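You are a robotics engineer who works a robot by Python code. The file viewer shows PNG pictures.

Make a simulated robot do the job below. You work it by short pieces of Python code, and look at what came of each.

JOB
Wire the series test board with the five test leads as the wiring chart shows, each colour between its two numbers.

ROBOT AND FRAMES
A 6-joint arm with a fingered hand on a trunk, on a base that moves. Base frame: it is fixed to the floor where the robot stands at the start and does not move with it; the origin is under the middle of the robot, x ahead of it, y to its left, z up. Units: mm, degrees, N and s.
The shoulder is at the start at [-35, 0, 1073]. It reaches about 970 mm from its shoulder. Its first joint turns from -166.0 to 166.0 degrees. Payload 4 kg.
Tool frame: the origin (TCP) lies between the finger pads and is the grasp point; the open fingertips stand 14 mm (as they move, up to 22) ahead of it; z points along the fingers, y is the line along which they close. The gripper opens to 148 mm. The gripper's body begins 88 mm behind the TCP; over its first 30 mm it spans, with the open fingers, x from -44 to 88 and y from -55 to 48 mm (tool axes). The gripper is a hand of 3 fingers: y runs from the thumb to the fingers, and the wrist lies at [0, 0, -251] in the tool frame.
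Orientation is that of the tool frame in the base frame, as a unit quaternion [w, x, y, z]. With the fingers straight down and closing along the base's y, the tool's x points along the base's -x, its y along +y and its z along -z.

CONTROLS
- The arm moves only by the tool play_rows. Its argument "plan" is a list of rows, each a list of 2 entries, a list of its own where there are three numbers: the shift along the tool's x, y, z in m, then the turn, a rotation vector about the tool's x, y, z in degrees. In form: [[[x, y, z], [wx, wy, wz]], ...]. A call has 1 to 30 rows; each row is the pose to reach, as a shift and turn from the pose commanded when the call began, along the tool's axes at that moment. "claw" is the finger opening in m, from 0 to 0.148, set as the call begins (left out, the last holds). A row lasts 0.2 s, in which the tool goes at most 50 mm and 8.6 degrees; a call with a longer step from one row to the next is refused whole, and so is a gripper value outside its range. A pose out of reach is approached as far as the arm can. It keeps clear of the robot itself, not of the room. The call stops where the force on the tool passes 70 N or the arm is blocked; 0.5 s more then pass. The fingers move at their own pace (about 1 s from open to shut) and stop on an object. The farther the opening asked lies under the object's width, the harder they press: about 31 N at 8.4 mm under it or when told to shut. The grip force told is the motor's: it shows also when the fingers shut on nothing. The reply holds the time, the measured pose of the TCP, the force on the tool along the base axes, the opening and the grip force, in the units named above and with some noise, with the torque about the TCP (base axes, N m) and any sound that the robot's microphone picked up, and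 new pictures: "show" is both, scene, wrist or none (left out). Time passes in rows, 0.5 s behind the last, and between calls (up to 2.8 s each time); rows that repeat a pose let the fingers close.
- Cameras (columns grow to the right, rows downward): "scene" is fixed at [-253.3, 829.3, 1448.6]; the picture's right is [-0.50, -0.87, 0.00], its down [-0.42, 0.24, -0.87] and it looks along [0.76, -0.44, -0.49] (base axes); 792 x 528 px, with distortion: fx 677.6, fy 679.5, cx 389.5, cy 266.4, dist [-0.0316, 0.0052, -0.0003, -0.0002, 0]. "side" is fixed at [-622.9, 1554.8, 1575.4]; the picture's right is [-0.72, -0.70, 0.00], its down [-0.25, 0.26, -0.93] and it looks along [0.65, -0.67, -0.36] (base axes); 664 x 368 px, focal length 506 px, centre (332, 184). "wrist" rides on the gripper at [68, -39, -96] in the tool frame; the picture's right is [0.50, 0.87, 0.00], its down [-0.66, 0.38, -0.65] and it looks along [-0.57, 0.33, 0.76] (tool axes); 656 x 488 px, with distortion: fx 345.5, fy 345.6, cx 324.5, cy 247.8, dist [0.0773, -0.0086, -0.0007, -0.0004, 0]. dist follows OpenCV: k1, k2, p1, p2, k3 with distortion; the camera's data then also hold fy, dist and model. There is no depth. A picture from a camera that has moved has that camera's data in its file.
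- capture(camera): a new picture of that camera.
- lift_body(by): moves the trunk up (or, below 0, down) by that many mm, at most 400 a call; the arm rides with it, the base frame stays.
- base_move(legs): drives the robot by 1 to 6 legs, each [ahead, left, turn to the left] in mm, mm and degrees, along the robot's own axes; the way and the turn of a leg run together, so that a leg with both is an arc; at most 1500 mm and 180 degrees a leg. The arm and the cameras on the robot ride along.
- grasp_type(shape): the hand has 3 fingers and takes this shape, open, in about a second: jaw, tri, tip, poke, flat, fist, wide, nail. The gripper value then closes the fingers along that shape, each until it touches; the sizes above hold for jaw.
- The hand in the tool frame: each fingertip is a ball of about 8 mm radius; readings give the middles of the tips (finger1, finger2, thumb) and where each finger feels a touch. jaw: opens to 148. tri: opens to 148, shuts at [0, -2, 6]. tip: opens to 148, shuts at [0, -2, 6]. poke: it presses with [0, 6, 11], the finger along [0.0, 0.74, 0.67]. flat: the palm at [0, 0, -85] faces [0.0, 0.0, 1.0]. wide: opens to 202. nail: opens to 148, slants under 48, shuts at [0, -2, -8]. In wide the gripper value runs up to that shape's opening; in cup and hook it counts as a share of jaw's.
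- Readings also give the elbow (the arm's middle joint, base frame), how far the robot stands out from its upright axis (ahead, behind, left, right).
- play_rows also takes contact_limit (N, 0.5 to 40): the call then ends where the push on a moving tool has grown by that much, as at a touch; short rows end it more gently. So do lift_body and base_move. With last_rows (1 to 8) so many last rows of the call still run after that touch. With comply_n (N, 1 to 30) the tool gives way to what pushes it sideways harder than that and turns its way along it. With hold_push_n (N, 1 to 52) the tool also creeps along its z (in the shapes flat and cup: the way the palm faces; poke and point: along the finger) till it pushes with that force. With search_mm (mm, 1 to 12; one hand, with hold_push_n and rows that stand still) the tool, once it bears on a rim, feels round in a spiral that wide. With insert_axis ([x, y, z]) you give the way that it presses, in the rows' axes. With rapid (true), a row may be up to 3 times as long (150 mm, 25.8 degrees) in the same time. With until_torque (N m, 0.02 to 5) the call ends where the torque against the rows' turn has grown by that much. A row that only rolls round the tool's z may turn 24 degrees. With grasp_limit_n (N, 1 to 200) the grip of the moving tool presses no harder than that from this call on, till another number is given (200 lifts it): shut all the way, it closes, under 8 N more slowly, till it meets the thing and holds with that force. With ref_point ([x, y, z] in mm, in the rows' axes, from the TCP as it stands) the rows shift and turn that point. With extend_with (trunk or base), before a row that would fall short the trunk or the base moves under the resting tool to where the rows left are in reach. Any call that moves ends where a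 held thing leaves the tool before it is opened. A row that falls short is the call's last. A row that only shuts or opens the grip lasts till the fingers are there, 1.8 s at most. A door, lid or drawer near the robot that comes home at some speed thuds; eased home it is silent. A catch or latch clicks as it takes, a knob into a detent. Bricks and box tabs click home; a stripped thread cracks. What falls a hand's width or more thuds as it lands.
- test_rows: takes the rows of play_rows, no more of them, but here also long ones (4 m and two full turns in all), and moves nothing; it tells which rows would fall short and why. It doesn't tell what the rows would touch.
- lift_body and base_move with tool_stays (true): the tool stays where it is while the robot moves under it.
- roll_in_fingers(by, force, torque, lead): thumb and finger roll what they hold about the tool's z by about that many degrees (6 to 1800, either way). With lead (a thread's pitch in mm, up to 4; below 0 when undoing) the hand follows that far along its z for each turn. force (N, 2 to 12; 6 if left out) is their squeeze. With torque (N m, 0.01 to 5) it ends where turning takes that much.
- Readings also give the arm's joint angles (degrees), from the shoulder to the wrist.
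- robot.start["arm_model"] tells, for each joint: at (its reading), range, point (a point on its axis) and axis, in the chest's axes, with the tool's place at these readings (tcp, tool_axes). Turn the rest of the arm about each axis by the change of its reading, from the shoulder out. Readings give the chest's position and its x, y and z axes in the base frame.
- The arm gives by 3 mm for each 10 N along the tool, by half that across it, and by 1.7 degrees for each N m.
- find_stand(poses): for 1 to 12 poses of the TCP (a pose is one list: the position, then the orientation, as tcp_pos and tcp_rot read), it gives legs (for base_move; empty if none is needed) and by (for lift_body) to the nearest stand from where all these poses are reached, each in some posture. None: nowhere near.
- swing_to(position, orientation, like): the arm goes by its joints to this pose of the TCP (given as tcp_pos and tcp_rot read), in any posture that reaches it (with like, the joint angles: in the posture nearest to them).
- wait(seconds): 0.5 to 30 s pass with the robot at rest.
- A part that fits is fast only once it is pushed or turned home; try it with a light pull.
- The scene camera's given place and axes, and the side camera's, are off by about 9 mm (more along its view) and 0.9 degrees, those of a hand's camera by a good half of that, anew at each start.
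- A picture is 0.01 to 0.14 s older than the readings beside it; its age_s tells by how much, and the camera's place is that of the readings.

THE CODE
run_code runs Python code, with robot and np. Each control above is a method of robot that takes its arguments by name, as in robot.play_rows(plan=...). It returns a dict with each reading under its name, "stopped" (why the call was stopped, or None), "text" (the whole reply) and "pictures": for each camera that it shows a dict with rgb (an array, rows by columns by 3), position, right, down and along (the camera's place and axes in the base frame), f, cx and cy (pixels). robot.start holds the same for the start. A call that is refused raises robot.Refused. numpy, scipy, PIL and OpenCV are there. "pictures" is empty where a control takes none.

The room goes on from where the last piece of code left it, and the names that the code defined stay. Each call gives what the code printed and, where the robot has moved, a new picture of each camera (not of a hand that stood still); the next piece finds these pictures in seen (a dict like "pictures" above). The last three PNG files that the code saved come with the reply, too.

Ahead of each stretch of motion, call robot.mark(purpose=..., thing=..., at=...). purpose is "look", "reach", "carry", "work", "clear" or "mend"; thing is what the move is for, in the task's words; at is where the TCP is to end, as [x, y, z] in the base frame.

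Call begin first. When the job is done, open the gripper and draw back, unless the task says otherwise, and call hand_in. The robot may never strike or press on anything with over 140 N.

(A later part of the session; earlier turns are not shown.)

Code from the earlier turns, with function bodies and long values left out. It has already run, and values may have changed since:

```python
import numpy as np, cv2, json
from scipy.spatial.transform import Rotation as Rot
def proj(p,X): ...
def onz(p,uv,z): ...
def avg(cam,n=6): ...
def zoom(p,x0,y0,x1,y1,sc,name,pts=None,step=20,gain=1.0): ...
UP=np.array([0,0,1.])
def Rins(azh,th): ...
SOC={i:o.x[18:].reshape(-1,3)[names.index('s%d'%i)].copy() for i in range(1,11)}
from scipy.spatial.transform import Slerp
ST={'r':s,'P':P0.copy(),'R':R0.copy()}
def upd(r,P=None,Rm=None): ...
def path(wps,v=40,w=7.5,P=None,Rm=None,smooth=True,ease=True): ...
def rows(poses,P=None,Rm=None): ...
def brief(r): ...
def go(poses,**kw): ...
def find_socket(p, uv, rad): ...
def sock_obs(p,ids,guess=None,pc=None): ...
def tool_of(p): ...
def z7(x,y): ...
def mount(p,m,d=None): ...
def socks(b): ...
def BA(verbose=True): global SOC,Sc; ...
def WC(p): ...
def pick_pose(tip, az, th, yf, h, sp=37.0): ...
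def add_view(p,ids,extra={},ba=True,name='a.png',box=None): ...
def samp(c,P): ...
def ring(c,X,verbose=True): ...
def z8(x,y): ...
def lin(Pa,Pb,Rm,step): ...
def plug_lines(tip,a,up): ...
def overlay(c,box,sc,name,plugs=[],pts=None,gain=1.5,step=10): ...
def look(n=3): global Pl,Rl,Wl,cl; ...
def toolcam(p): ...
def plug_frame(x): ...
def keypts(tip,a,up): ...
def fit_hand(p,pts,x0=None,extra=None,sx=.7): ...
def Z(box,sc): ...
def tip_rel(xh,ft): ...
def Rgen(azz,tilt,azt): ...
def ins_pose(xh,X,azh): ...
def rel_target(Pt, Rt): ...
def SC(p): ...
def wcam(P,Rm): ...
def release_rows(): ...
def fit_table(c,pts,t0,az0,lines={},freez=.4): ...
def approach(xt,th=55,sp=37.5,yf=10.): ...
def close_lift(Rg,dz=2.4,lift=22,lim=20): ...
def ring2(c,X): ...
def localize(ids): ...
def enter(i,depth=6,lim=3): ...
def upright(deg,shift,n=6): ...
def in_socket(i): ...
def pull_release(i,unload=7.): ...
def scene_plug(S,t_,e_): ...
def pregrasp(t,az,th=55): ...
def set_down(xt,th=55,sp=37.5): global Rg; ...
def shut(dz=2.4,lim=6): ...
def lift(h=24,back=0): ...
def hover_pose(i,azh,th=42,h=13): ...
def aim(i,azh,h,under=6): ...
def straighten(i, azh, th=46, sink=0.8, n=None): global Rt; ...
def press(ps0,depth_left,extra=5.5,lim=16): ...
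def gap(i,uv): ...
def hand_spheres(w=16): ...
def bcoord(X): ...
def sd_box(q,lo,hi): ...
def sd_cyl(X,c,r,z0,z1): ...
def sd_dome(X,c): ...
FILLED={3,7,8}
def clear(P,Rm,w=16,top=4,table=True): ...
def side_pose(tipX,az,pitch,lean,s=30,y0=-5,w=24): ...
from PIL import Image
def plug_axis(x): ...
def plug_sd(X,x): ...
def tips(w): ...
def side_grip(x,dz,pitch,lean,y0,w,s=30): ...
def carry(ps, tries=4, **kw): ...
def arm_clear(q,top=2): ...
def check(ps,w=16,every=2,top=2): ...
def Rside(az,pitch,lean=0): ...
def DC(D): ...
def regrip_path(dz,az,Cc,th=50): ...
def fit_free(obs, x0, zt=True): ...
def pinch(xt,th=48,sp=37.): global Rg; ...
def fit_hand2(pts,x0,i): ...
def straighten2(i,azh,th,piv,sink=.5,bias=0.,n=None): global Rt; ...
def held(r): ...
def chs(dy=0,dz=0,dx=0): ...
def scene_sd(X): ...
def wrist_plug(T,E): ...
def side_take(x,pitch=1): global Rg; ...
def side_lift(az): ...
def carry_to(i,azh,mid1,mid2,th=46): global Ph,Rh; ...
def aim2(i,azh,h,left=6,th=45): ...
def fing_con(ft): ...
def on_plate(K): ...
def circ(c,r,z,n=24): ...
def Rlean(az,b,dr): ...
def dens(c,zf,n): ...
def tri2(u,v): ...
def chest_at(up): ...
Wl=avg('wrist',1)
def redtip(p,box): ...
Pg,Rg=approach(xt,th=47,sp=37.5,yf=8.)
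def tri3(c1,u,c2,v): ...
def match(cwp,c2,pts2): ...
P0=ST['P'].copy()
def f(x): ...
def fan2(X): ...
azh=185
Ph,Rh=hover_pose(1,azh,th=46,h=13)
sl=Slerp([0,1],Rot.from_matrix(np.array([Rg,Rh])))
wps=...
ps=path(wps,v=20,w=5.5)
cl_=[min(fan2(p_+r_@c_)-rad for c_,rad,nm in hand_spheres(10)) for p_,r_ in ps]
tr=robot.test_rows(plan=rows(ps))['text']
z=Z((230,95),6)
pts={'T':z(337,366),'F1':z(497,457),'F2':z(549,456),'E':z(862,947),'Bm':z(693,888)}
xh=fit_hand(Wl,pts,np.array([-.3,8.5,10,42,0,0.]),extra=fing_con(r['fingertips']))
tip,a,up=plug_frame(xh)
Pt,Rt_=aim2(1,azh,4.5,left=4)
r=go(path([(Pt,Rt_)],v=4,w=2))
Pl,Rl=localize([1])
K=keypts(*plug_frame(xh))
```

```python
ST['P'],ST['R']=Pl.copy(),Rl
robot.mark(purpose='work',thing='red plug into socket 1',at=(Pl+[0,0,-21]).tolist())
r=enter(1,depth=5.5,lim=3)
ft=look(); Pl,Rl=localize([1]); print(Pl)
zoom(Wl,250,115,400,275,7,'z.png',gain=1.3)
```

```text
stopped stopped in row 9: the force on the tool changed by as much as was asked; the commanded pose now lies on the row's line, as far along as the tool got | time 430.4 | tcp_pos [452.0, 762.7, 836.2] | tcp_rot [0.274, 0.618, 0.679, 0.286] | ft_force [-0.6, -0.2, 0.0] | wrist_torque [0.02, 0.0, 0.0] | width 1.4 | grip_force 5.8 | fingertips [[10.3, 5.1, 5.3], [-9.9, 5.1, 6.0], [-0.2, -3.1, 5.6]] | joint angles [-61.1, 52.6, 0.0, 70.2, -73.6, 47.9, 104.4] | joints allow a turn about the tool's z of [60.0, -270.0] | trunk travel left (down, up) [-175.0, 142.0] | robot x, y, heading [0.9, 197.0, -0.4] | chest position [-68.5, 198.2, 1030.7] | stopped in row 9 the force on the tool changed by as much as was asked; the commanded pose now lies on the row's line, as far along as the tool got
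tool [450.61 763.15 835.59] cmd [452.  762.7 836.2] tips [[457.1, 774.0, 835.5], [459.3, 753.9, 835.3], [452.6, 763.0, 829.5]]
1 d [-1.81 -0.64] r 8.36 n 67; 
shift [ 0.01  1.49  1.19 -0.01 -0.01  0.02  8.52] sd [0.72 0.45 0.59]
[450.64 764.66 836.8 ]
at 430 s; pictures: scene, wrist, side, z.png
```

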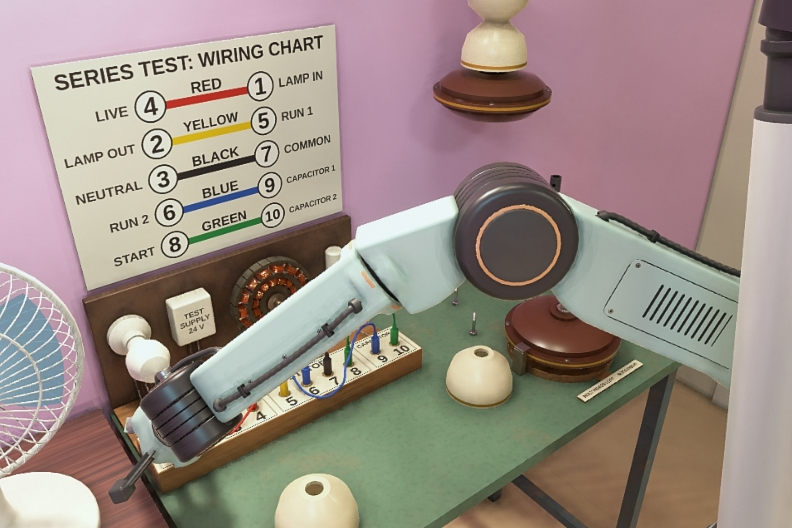

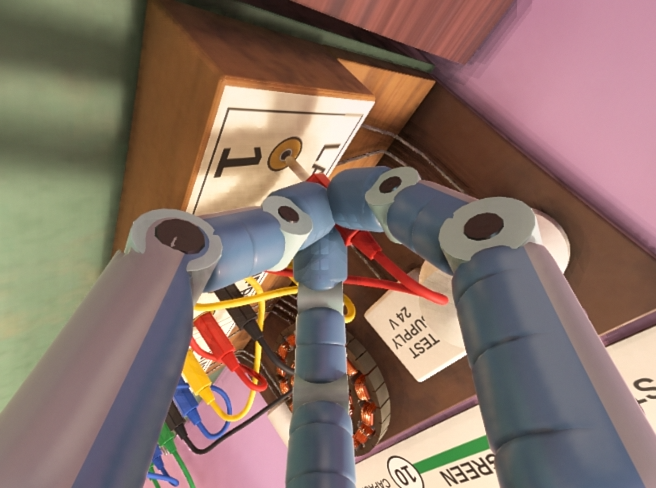

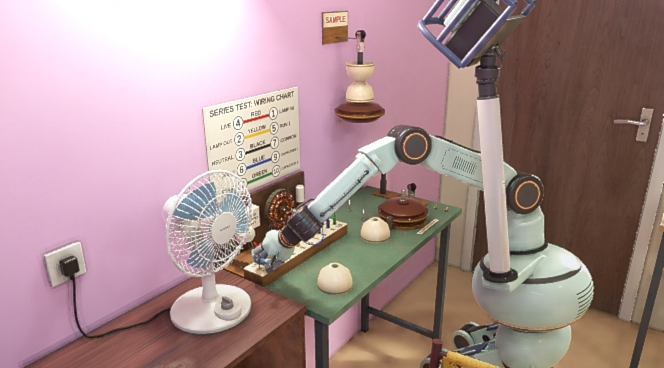

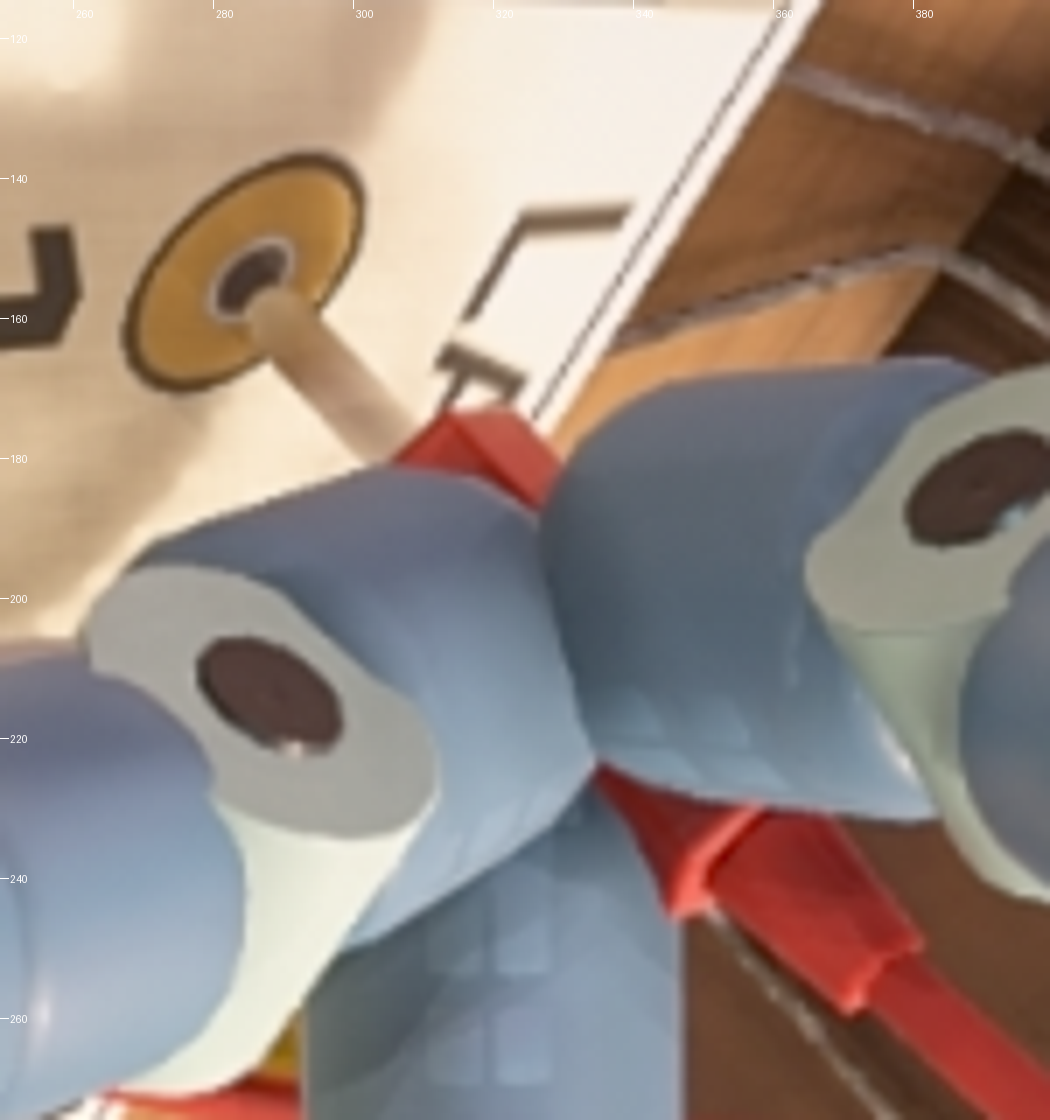

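```python
z=Z((250,115),7); cW=wcam(Pl,Rl)
print('hole',onz(cW,z(251,282),SOC[1][2])-SOC[1])
for h in (0.8,1.3,1.8,2.3,2.8): print(h,onz(cW,z(277,318),SOC[1][2]+h)-SOC[1])
pts={'T':z(277,318),'F1':z(452,412),'F2':z(512,407),'E':z(886,980),'Bm':z(678,917)}
x1=fit_hand(Wl,pts,xh,extra=fing_con(r['fingertips']))
tip,a,up=plug_frame(x1); print('rel',Pl+Rl@tip-SOC[1],'axis',Rl@a)
def on_plate(K): return [((Pl+Rl@K['T'])[2]-SOC[1][2]-1.8)/.25]
x2=fit_hand(Wl,pts,xh,extra=on_plate)
tip,a,up=plug_frame(x2); print('rel',Pl+Rl@tip-SOC[1],'axis',Rl@a); tip_rel(x2,r['fingertips'])
zoom(Wl,265,135,320,190,18,'z.png',step=5,gain=1.2)
```

```text
hole [ 0.51 -0.26  0.  ]
0.8 [ 3.46 -1.98  0.8 ]
1.3 [ 2.7  -1.61  1.3 ]
1.8 [ 1.93 -1.23  1.8 ]
2.3 [ 1.16 -0.86  2.3 ]
2.8 [ 0.39 -0.48  2.8 ]
x [-0.29  9.85  9.46 42.12 -0.67  0.25] sd [0.41 0.31 0.66 0.98 0.64 2.29] tip [  0.13 -16.85  33.61] res [-0.5 -0.7 -0.5  1.   1.6  0.5  1.1 -0.8 -1.6  0.   0.  -0.2  0.  -0.2]
rel [ 0.97 -0.77  0.39] axis [-0.02 -0.01 -1.  ]
x [-0.57 10.03  9.97 41.78 -0.88  0.16] sd [0.36 0.31 0.56 1.   0.65 2.31] tip [ -0.02 -16.82  33.95] res [-0.5 -0.8 -0.5  1.2  1.5  0.5  0.8 -1.1 -1.7 -0.3 -0.4 -0.3  0.   0.7]
rel [ 1.25 -0.89  0.18] axis [-0.03 -0.01 -1.  ]
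behind tip 35.3 lat -10.8 up 6.8 dist 12.8
behind tip 35.1 lat 9.4 up 6.2 dist 11.2
behind tip 29.1 lat -0.2 up 12.0 dist 12.0
at 430 s; pictures: z.png
```

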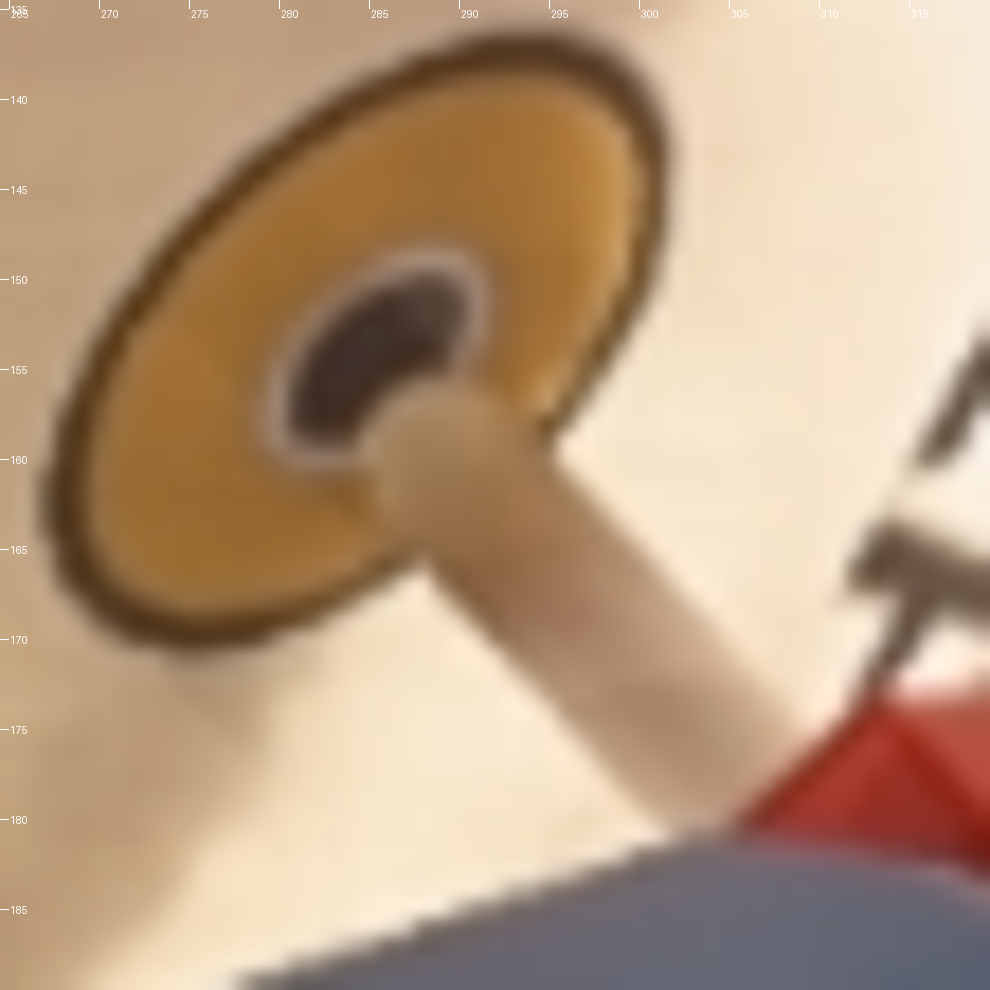

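```python
xh=x2; ST['P'],ST['R']=Pl.copy(),Rl
P=Pl.copy(); s_=np.array([-1.3,0.9,0])
robot.mark(purpose='mend',thing='red plug into socket 1',at=(P+s_-UP*5).tolist())
ps=[(P+s_*.5+UP*.7,Rl),(P+s_+UP*.8,Rl),(P+s_+UP*.5,Rl)]+lin(P+s_+UP*.5,P+s_-UP*5,Rl,.9)
r=go(ps,contact_limit=3)
ft=look(); Pl,Rl=localize([1]); print(Pl)
zoom(Wl,250,115,400,275,7,'z.png',gain=1.3)
```

```text
stopped None | time 432.9 | tcp_pos [450.6, 763.2, 831.9] | tcp_rot [0.274, 0.618, 0.679, 0.286] | ft_force [-0.8, 0.6, 1.6] | wrist_torque [-0.01, -0.01, 0.01] | width 1.4 | grip_force 5.3 | fingertips [[9.9, 4.9, 5.4], [-9.9, 5.1, 6.0], [-0.2, -3.1, 5.6]] | joint angles [-61.1, 53.1, 0.0, 70.1, -74.0, 47.8, 104.9] | joints allow a turn about the tool's z of [60.0, -270.0] | trunk travel left (down, up) [-175.0, 142.0] | robot x, y, heading [0.9, 197.0, -0.4] | chest position [-68.6, 198.1, 1030.7]
tool [450.22 763.47 832.27] cmd [449.34 765.56 831.8 ] tips [[456.6, 773.9, 831.9], [458.9, 754.3, 832.0], [452.2, 763.3, 826.2]]
1 d [ 0.88 -1.89] r 8.57 n 66; 
shift [-0.16  1.5  -0.39  0.01  0.02  0.02  8.53] sd [0.69 0.44 0.54]
[450.05 765.   831.83]
at 433 s; pictures: scene, wrist, side, z.png
```

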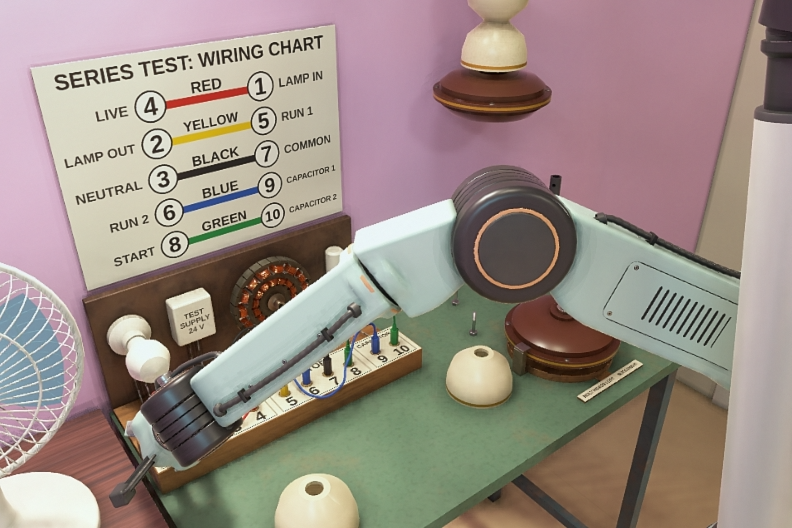

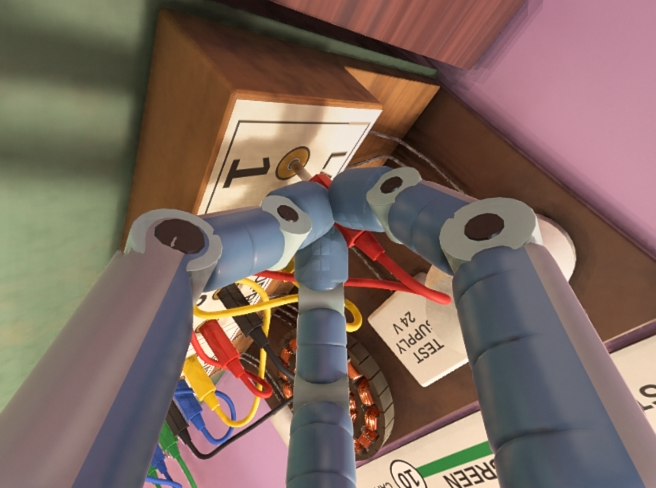

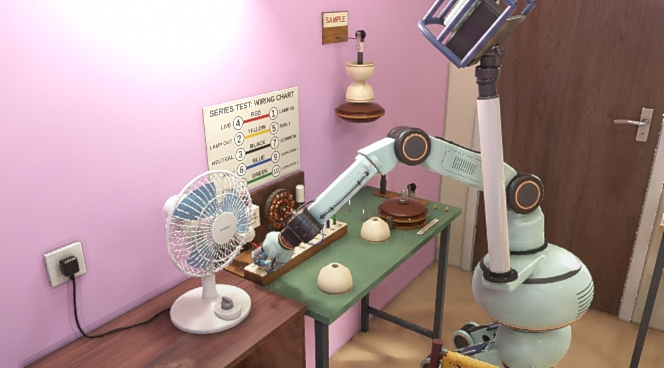

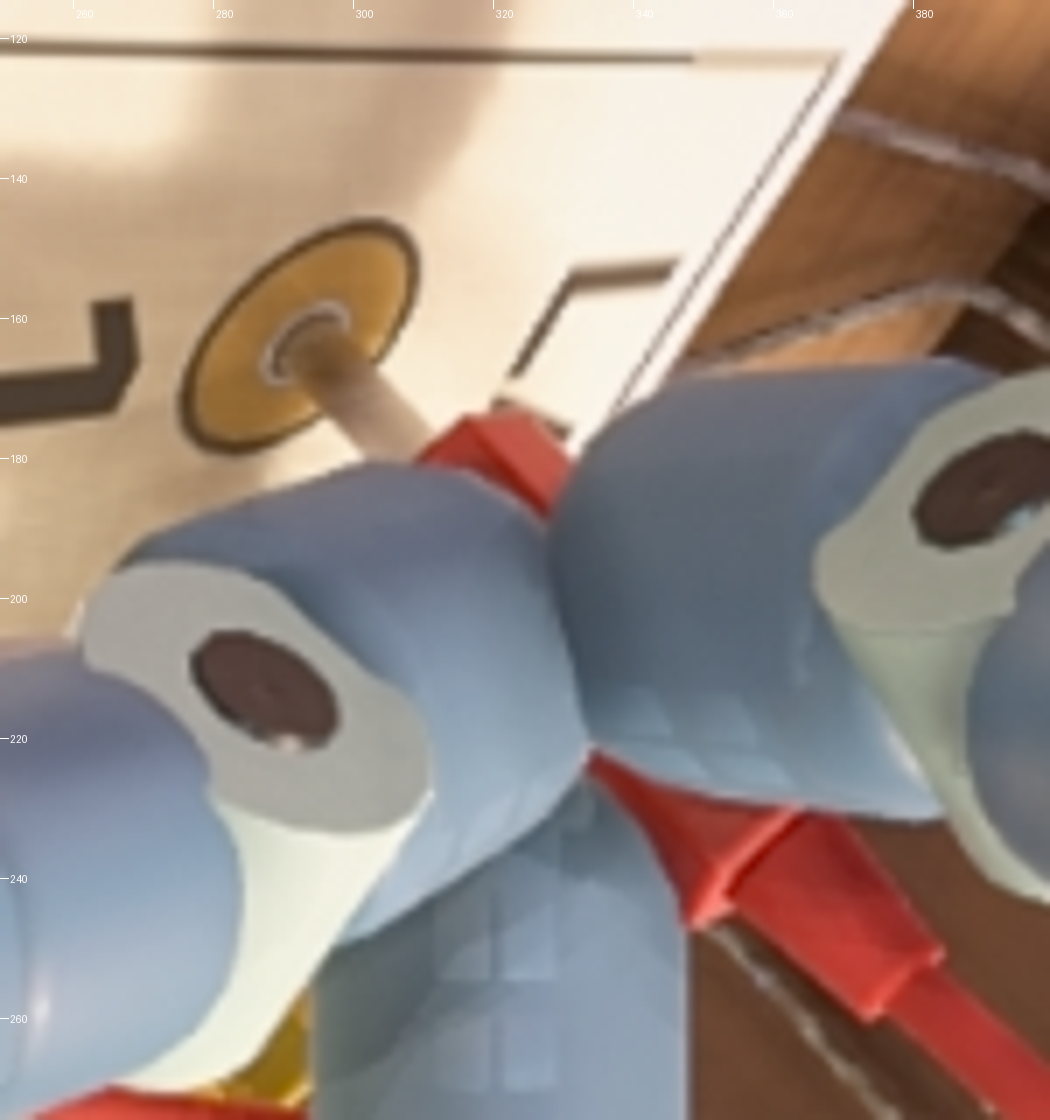

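```python
pts={'F1':z(468,416),'F2':z(527,408),'E':z(908,988),'Bm':z(692,930),'B0':z(720,870)}
xh=fit_hand(Wl,pts,xh,extra=in_socket(1))
tip,a,up=plug_frame(xh); d=Pl+Rl@tip-SOC[1]; print('tip rel',d,'axis',Rl@a); tip_rel(xh,r['fingertips'])
K=keypts(*plug_frame(xh)); zoom(Wl,250,115,400,275,7,'z.png',gain=1.3,pts=proj(toolcam(Wl),np.array([K[k] for k in K])))
ST['P'],ST['R']=Pl.copy(),Rl
for piv in (xh[:3],np.array([0.07,8.12,9.27]),np.array([0,9,8.5])):
    ps=straighten2(1,185,45,piv,sink=.8,n=2); print(ps[-1][0])
```

```text
x [-0.16 10.79  9.28 40.02 -1.81  1.56] sd [0.41 0.29 0.68 1.22 0.8  1.84] tip [  0.98 -16.77  32.42] res [-0.3  1.2  1.   1.1  0.2 -0.7 -0.8 -1.3 -0.2  0.   0.2 -0.6  0.2 -0.5  0.9]
tip rel [-0.42  0.38 -3.7 ] axis [-0.06  0.01 -1.  ]
behind tip 33.7 lat -9.8 up 7.0 dist 12.1
behind tip 34.1 lat 10.0 up 5.9 dist 11.6
behind tip 27.7 lat 0.6 up 11.7 dist 11.7
shift [-1.68 -0.08 -0.8 ] turn 1.9886065159284225
[448.34 764.91 831.45]
shift [ 0.17 -0.12 -0.8 ] turn 1.9886065159284225
[450.24 764.85 831.39]
shift [ 0.12 -0.07 -0.8 ] turn 1.9886065159284225
[450.16 764.91 831.39]
at 433 s; pictures: z.png
```

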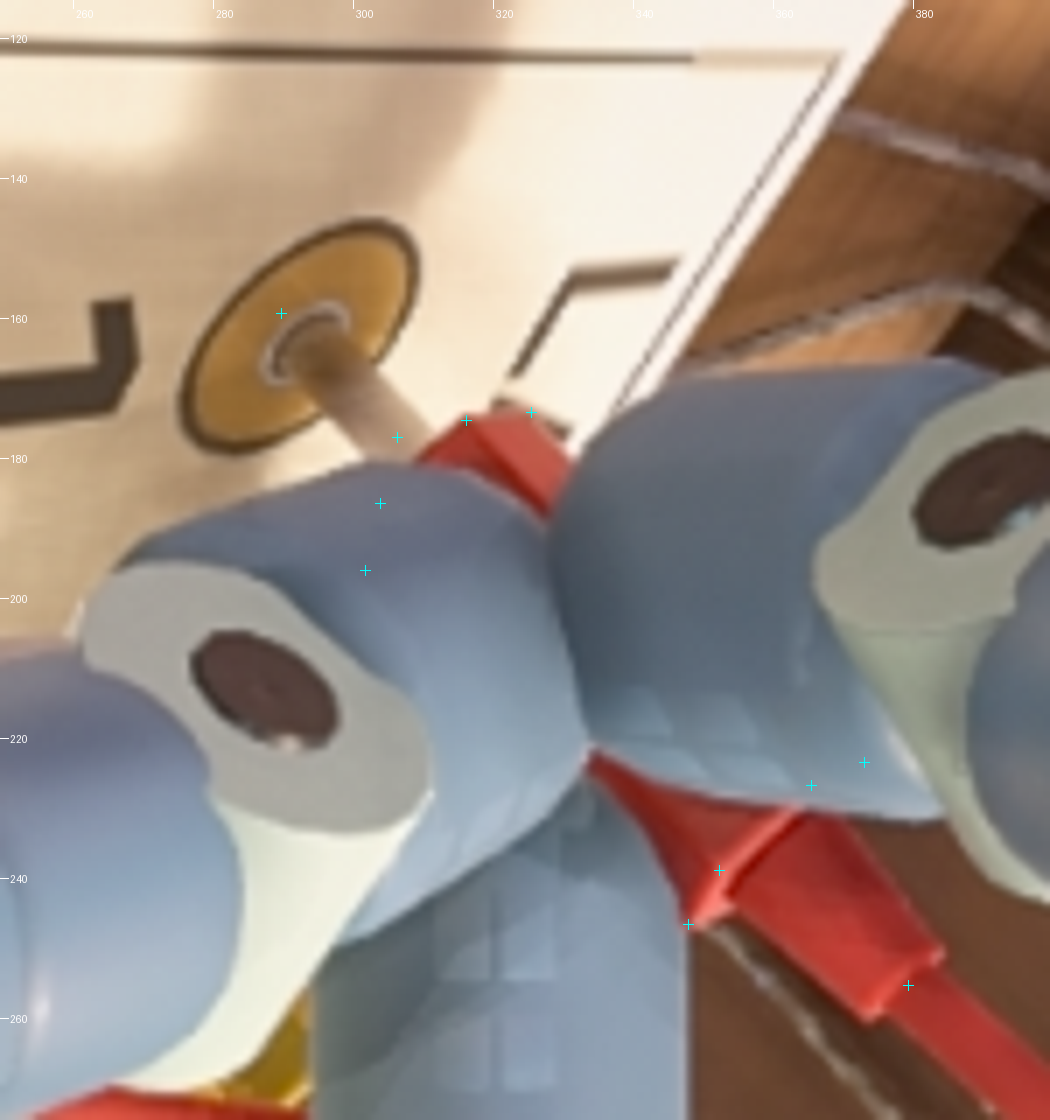

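```python
piv=np.array([0,10.1,8.9])
ps=straighten2(1,185,47.5,piv,sink=.8,n=2); print(ps[-1][0])
robot.mark(purpose='work',thing='press red plug home in socket 1',at=(ps[-1][0]+[0,0,-12.5]).tolist())
r=press(ps,16.4+d[2]-.8,extra=7,lim=15)
ft=look(); zoom(Wl,220,80,440,300,5,'z.png')
```

```text
shift [-0.92 -0.17 -0.8 ] turn 4.3143632261770195
[449.08 764.82 832.01]
stopped None | time 437.5 | tcp_pos [449.6, 763.2, 818.7] | tcp_rot [0.247, 0.631, 0.684, 0.271] | ft_force [2.8, 1.3, 10.6] | wrist_torque [0.01, -0.2, 0.01] | width 1.0 | grip_force 19.7 | fingertips [[9.3, 5.7, 4.7], [-9.3, 6.6, 5.4], [0.4, 1.2, 2.9]] | touch [[5.2, 7.1, 9.3], [-5.3, 7.2, 8.8], None] | joint angles [-60.2, 53.7, 0.0, 69.0, -69.3, 45.5, 101.7] | joints allow a turn about the tool's z of [70.0, -270.0] | trunk travel left (down, up) [-175.0, 142.0] | robot x, y, heading [0.9, 197.0, -0.4] | chest position [-68.9, 197.6, 1030.7] | heard snap
tool [447.93 764.72 818.2 ] cmd [449.6 763.2 818.7] tips [[454.5, 774.6, 818.7], [457.2, 756.2, 818.7], [450.7, 765.4, 816.9]]
at 437 s; pictures: scene, wrist, side, z.png
```

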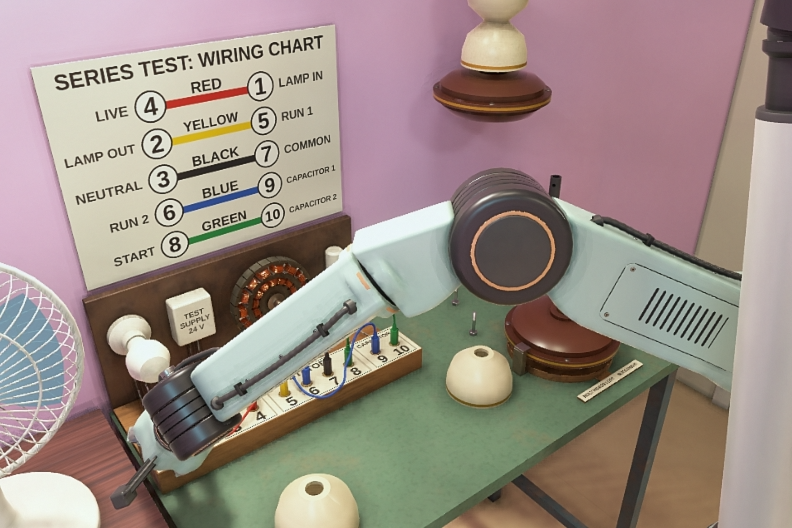

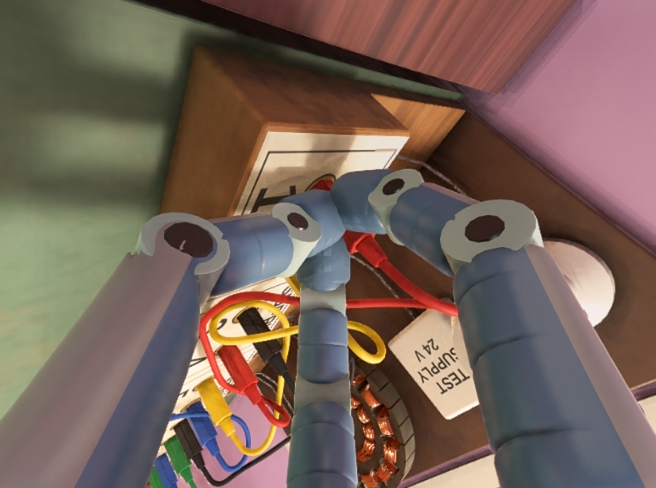

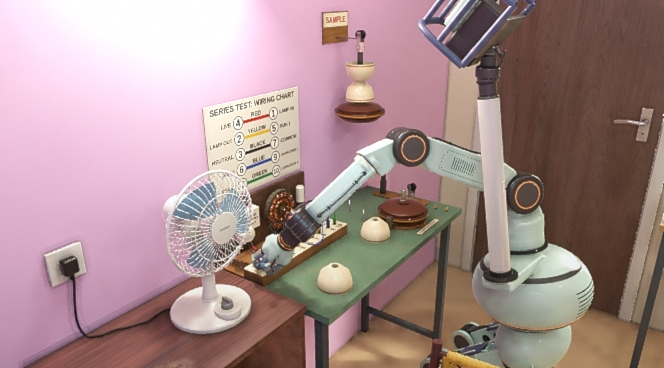

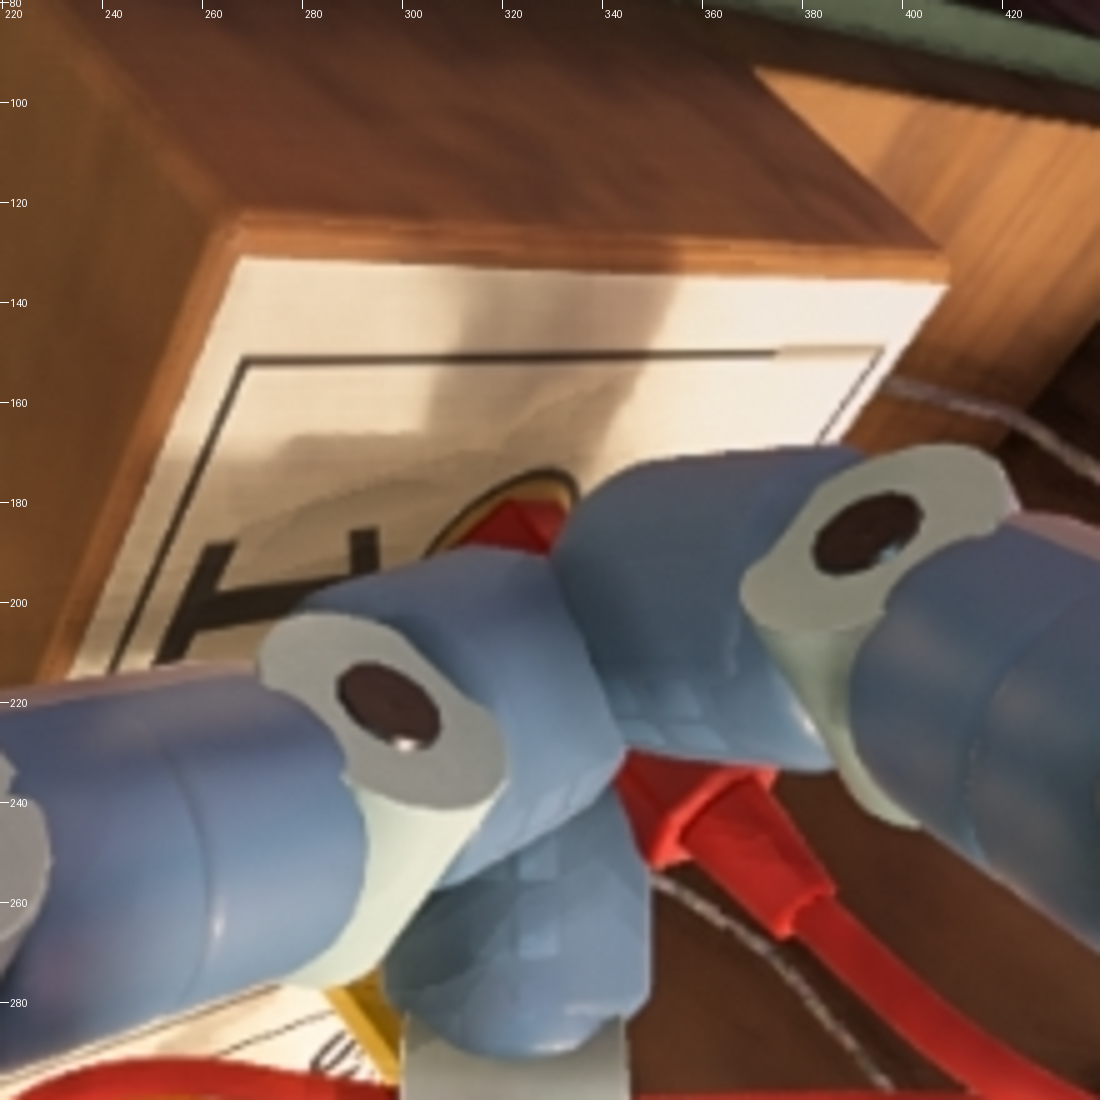

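```python
r=pull_release(1,unload=9.0)
FILLED.add(1)
ft=look(); zoom(Wl,160,40,480,360,3,'z.png')
P0=ST['P'].copy(); R0=ST['R']
wps=[(P0+[-30,-22,30],Rins(190,46)),(np.array([372,600,945.]),Rins(205,52)),(np.array([360,470,985.]),Rins(222,60))]
ps=path(wps,v=32,w=6)
o=check(ps,w=80,top=2,every=2); print(np.round([min(fan2(p_+r_@c_)-rad for c_,rad,nm in hand_spheres(80)) for p_,r_ in ps]))
print(robot.test_rows(plan=rows(ps))['text'])
```

```text
stopped None | time 439.1 | tcp_pos [451.2, 764.2, 819.6] | tcp_rot [0.245, 0.629, 0.687, 0.267] | ft_force [0.2, -0.1, 0.4] | wrist_torque [0.02, 0.02, -0.01] | width 0.6 | grip_force 20.3 | fingertips [[9.8, 4.4, 5.1], [-9.9, 3.2, 4.9], [0.8, -0.5, 4.0]] | joint angles [-60.1, 53.3, 0.0, 68.8, -68.0, 45.6, 100.3] | joints allow a turn about the tool's z of [70.0, -270.0] | trunk travel left (down, up) [-175.0, 142.0] | robot x, y, heading [0.9, 197.1, -0.4] | chest position [-67.6, 198.2, 1029.3]
stopped None | time 441.3 | tcp_pos [424.3, 762.7, 846.3] | tcp_rot [0.245, 0.63, 0.686, 0.267] | ft_force [-0.6, -0.3, -0.9] | wrist_torque [0.03, 0.0, 0.0] | width 9.6 | grip_force 0.0 | fingertips [[11.5, 6.2, 5.6], [-10.9, 5.1, 5.9], [0.3, -12.9, 5.3]] | joint angles [-62.5, 49.1, 0.0, 73.7, -68.1, 47.3, 102.2] | joints allow a turn about the tool's z of [70.0, -270.0] | trunk travel left (down, up) [-175.0, 142.0] | robot x, y, heading [0.9, 197.0, -0.4] | chest position [-68.1, 197.7, 1029.3]
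tool [423.55 761.06 846.49] cmd [425.3  761.93 844.6 ] tips [[430.9, 773.2, 846.6], [432.2, 750.9, 845.6], [417.6, 760.9, 833.9]]
0 [419. 757. 851.] [-63.  47.  76. -70.  46. 103.] dq3 [(20.0, 'plug2', 'f2'), (31.6, 'plate', 'th')] [(171, 'dome2', 'fore')] 
2 [393. 724. 882.] [-63.  37.  91. -76.  42. 107.] dq8 [(62.0, 'plug3', 'f2'), (63.9, 'plug1', 'f1')] [(189, 'dome2', 'fore')] 
4 [384. 671. 909.] [-60.  27. 104. -78.  35. 103.] dq6 [(62.1, 'dome2', 'th'), (88.3, 'plug4', 'f2')] [(217, 'dome2', 'fore')] 
6 [375. 617. 936.] [-56.  16. 113. -75.  28.  93.] dq6 [(81.4, 'dome2', 'th'), (116.7, 'plug5', 'f2')] [(257, 'dome2', 'fore')] 
8 [368. 560. 957.] [-49.   7. 120. -60.  20.  69.] dq15 [(120.2, 'dome2', 'th'), (134.9, 'gloop', 'f2')] [(295, 'gloop', 'fore')] 
10 [363. 502. 975.] [-41.  -1. 124. -25.  18.  22.] dq26 [(112.3, 'gloop', 'f2'), (158.1, 'plug7', 'f2')] [(290, 'fan', 'fore')] 
12 [360. 470. 985.] [-35.  -4. 125.  -5.  21.  -5.] dq8 [(107.8, 'gloop', 'f2'), (168.0, 'plug8', 'f2')] [(263, 'fan', 'fore')] 
[ 51.  59.  72.  89. 108. 129. 153. 179. 207. 236. 265. 288. 298.]
every row is in reach
fingertips at the last pose, as now bent (base frame): [[357.0, 483.0, 984.0], [372.0, 466.0, 984.0], [353.0, 463.0, 975.0]]
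at 441 s; pictures: scene, wrist, side, z.png
```

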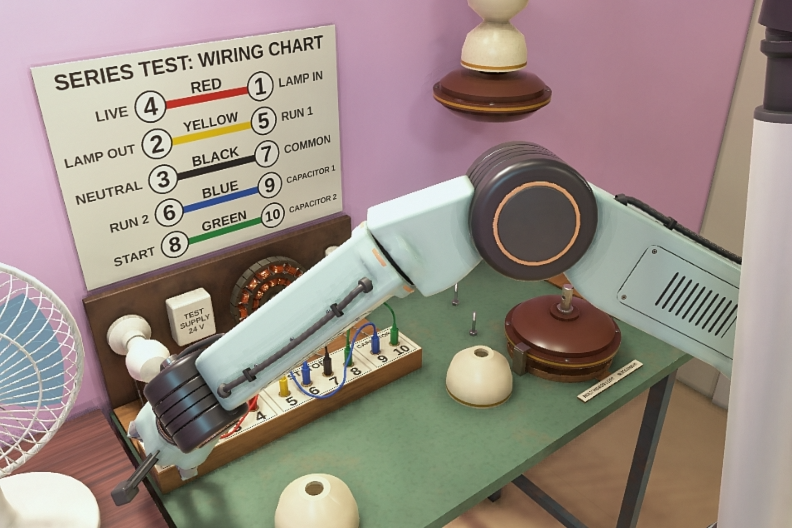

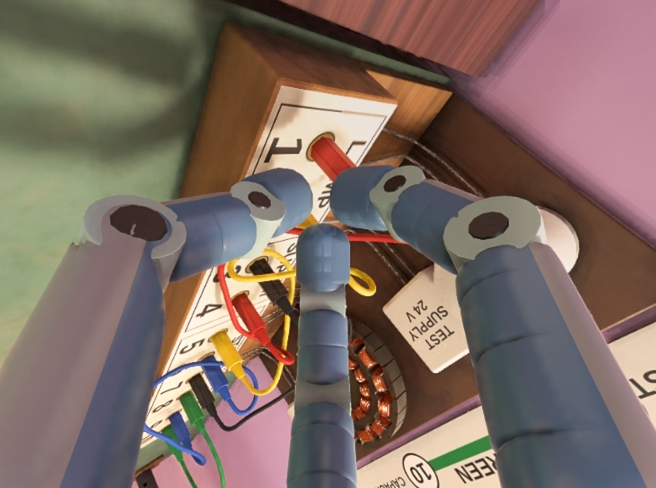

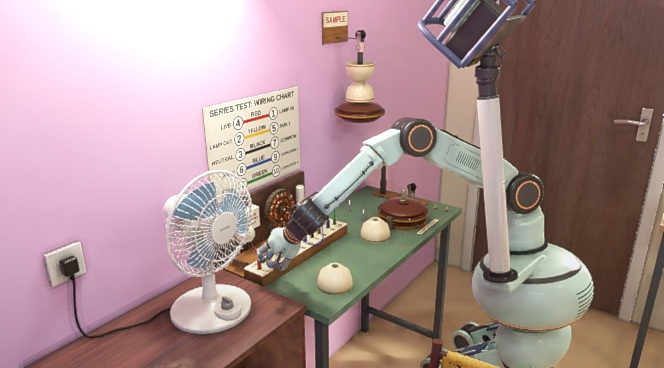

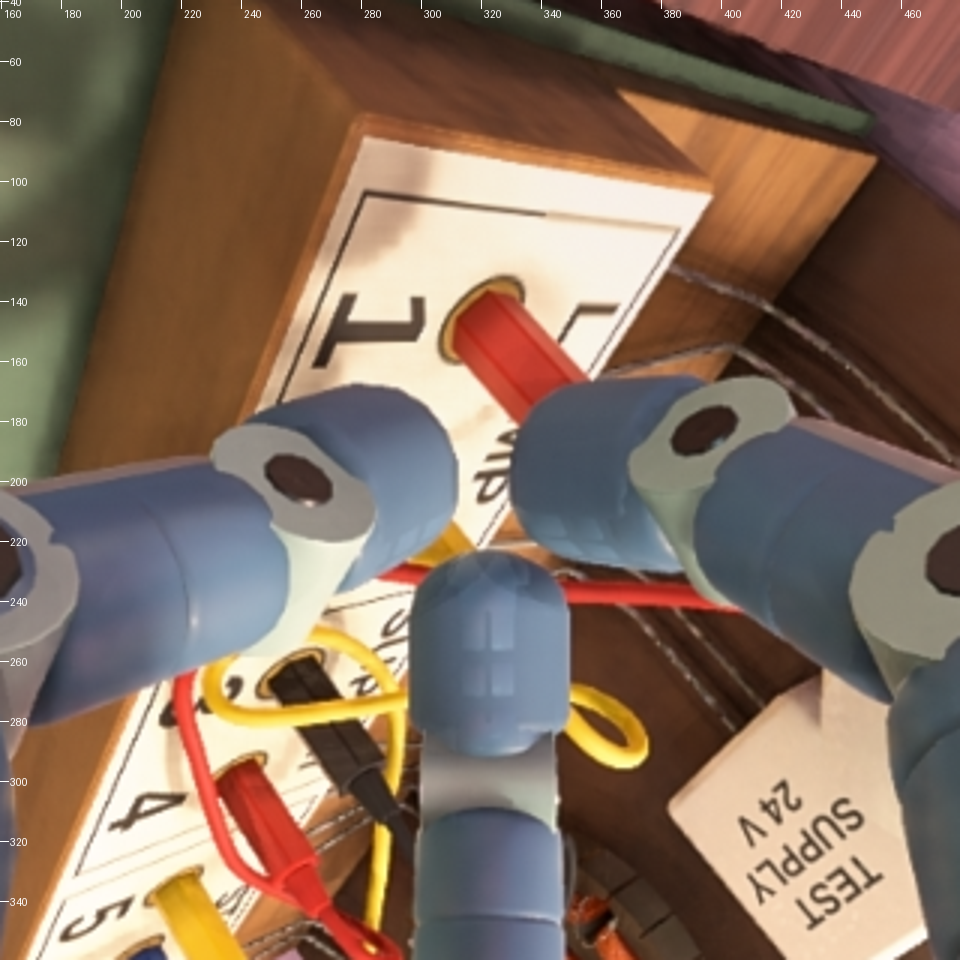

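```python
wps=[(P0+[-36,-12,36],Rins(186,51)),(np.array([365,600,965.]),Rins(198,66)),(np.array([355,420,1010.]),Rins(210,78))]
ps=path(wps,v=34,w=6)
o=check(ps,w=70,top=2,every=3); c_=min(min(fan2(p_+r_@c_)-rad for c_,rad,nm in hand_spheres(70)) for p_,r_ in ps); print(c_)
tr=robot.test_rows(plan=rows(ps))['text']; print(tr)
if tr.startswith('every row') and c_>25:
    robot.mark(purpose='clear',thing='series test board',at=ps[-1][0].tolist())
    r=go(ps,claw=.07)
    S=avg('scene',4); zoom(S,130,265,430,500,4,'s.png')
    Wl=avg('wrist',3); zoom(Wl,0,0,656,488,2,'z.png')
```

```text
0 [418. 759. 852.] [-63.  48.  75. -67.  47. 101.] dq1 [(20.4, 'plug2', 'f2'), (30.9, 'plate', 'th')] [(177, 'dome2', 'fore')] 
3 [383. 710. 903.] [-62.  34.  88. -58.  44.  91.] dq6 [(78.7, 'dome2', 'th'), (81.9, 'plug3', 'f2')] [(229, 'dome2', 'fore')] 
6 [370. 630. 948.] [-57.  20. 100. -42.  40.  68.] dq9 [(94.3, 'dome2', 'th'), (128.6, 'plug5', 'f2')] [(289, 'dome2', 'fore')] 
9 [362. 543. 979.] [-49.   8. 108. -26.  41.  42.] dq8 [(136.6, 'gloop', 'f2'), (152.0, 'dome2', 'th')] [(310, 'gloop', 'fore')] 
12 [ 357.  453. 1002.] [-38.  -0. 112. -12.  46.  16.] dq9 [(118.7, 'gloop', 'f2'), (185.7, 'plug9', 'f2')] [(266, 'fan', 'fore')] 
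14 [ 355.  420. 1010.] [-33.  -3. 113.  -8.  49.   7.] dq3 [(124.2, 'gloop', 'f2'), (188.7, 'dome1', 'f2')] [(244, 'fan', 'fore')] 
43.745159552131334
every row is in reach
fingertips at the last pose, as now bent (base frame): [[354.0, 432.0, 1007.0], [365.0, 413.0, 1007.0], [344.0, 413.0, 1003.0]]
stopped None | time 444.6 | tcp_pos [353.9, 420.4, 1012.2] | tcp_rot [0.053, 0.497, 0.861, 0.094] | ft_force [-0.6, -0.7, 0.6] | wrist_torque [0.01, 0.01, 0.02] | width 69.5 | grip_force 0.2 | fingertips [[36.9, 20.9, 6.2], [-36.9, 21.1, 6.6], [-0.2, -42.7, 5.8]] | joint angles [-33.1, -3.2, 0.0, 113.4, -8.1, 48.7, 6.6] | joints allow a turn about the tool's z of [160.0, -180.0] | trunk travel left (down, up) [-175.0, 142.0] | robot x, y, heading [0.9, 197.0, -0.4] | chest position [-67.8, 198.2, 1030.7]
at 445 s; pictures: scene, wrist, side, s.png, z.png
```

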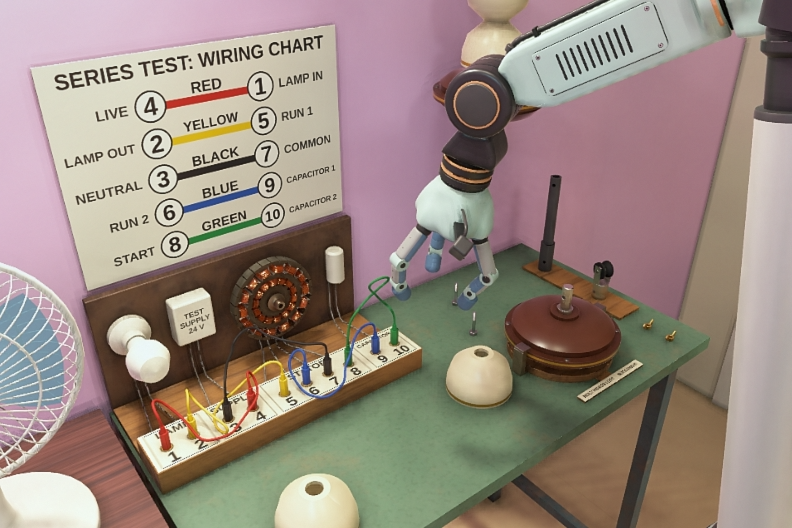

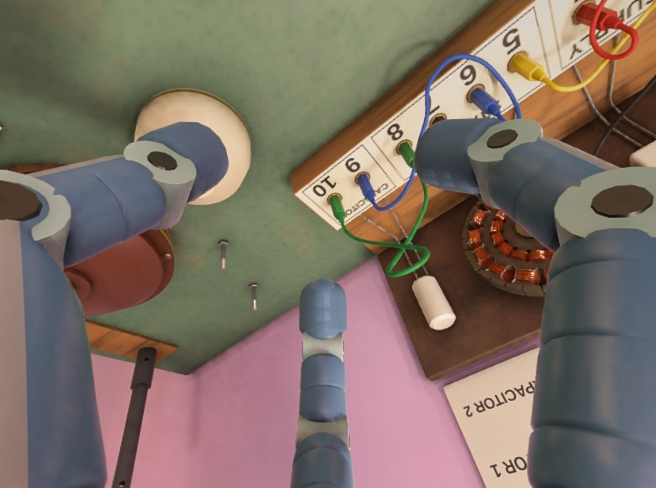

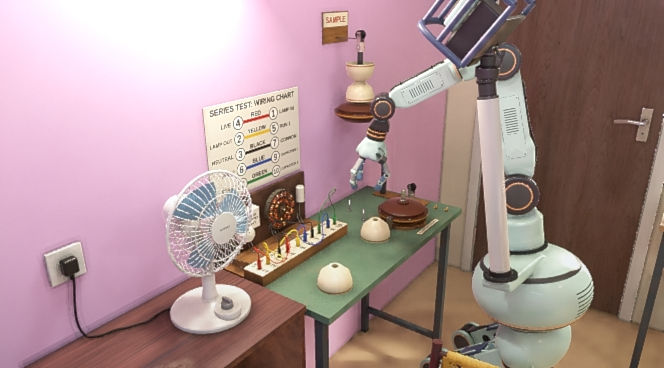

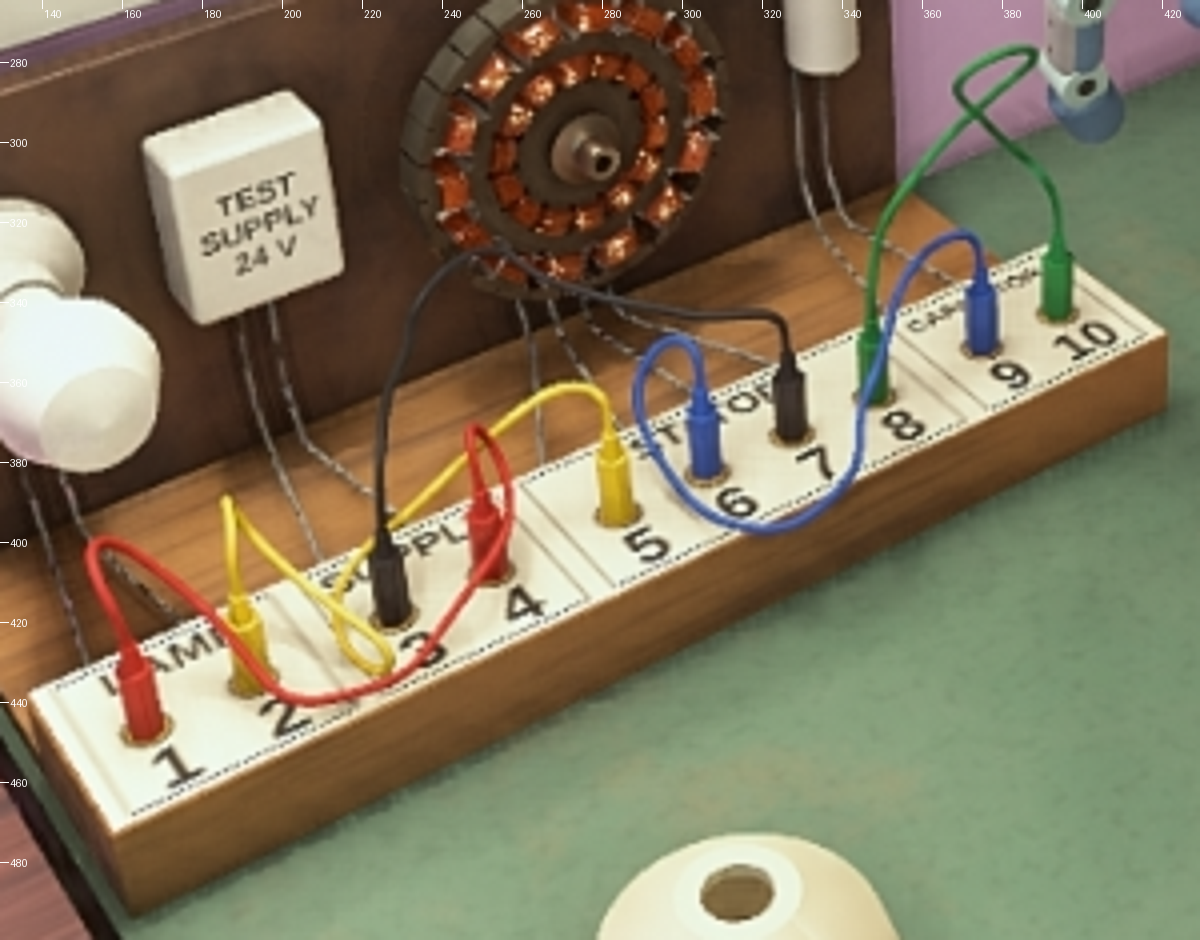

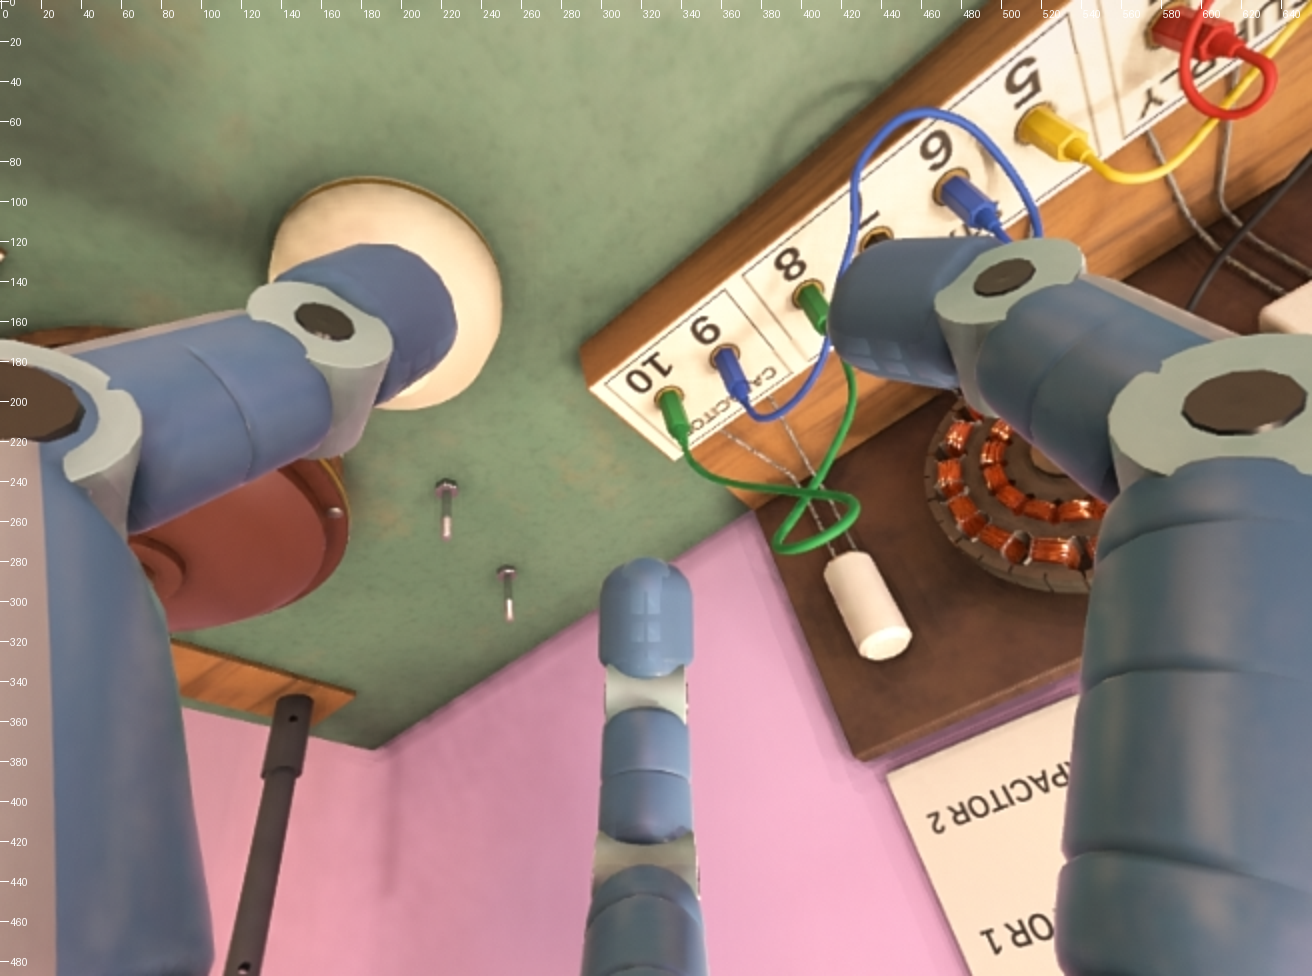

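```python
pts_=np.array([SOC[i]+UP*h for i in range(1,11) for h in (27.15,37.4)])
zoom(S,145,365,300,460,8,'s.png',pts=proj(SC(S),pts_)); zoom(S,285,315,410,400,9,'s2.png',pts=proj(SC(S),pts_))
A=robot.start['pictures']['scene']['rgb']; Image.fromarray(np.vstack([A,S['rgb']])).save('cmp.png')
```

```text
at 445 s; pictures: s.png, s2.png, cmp.png
```

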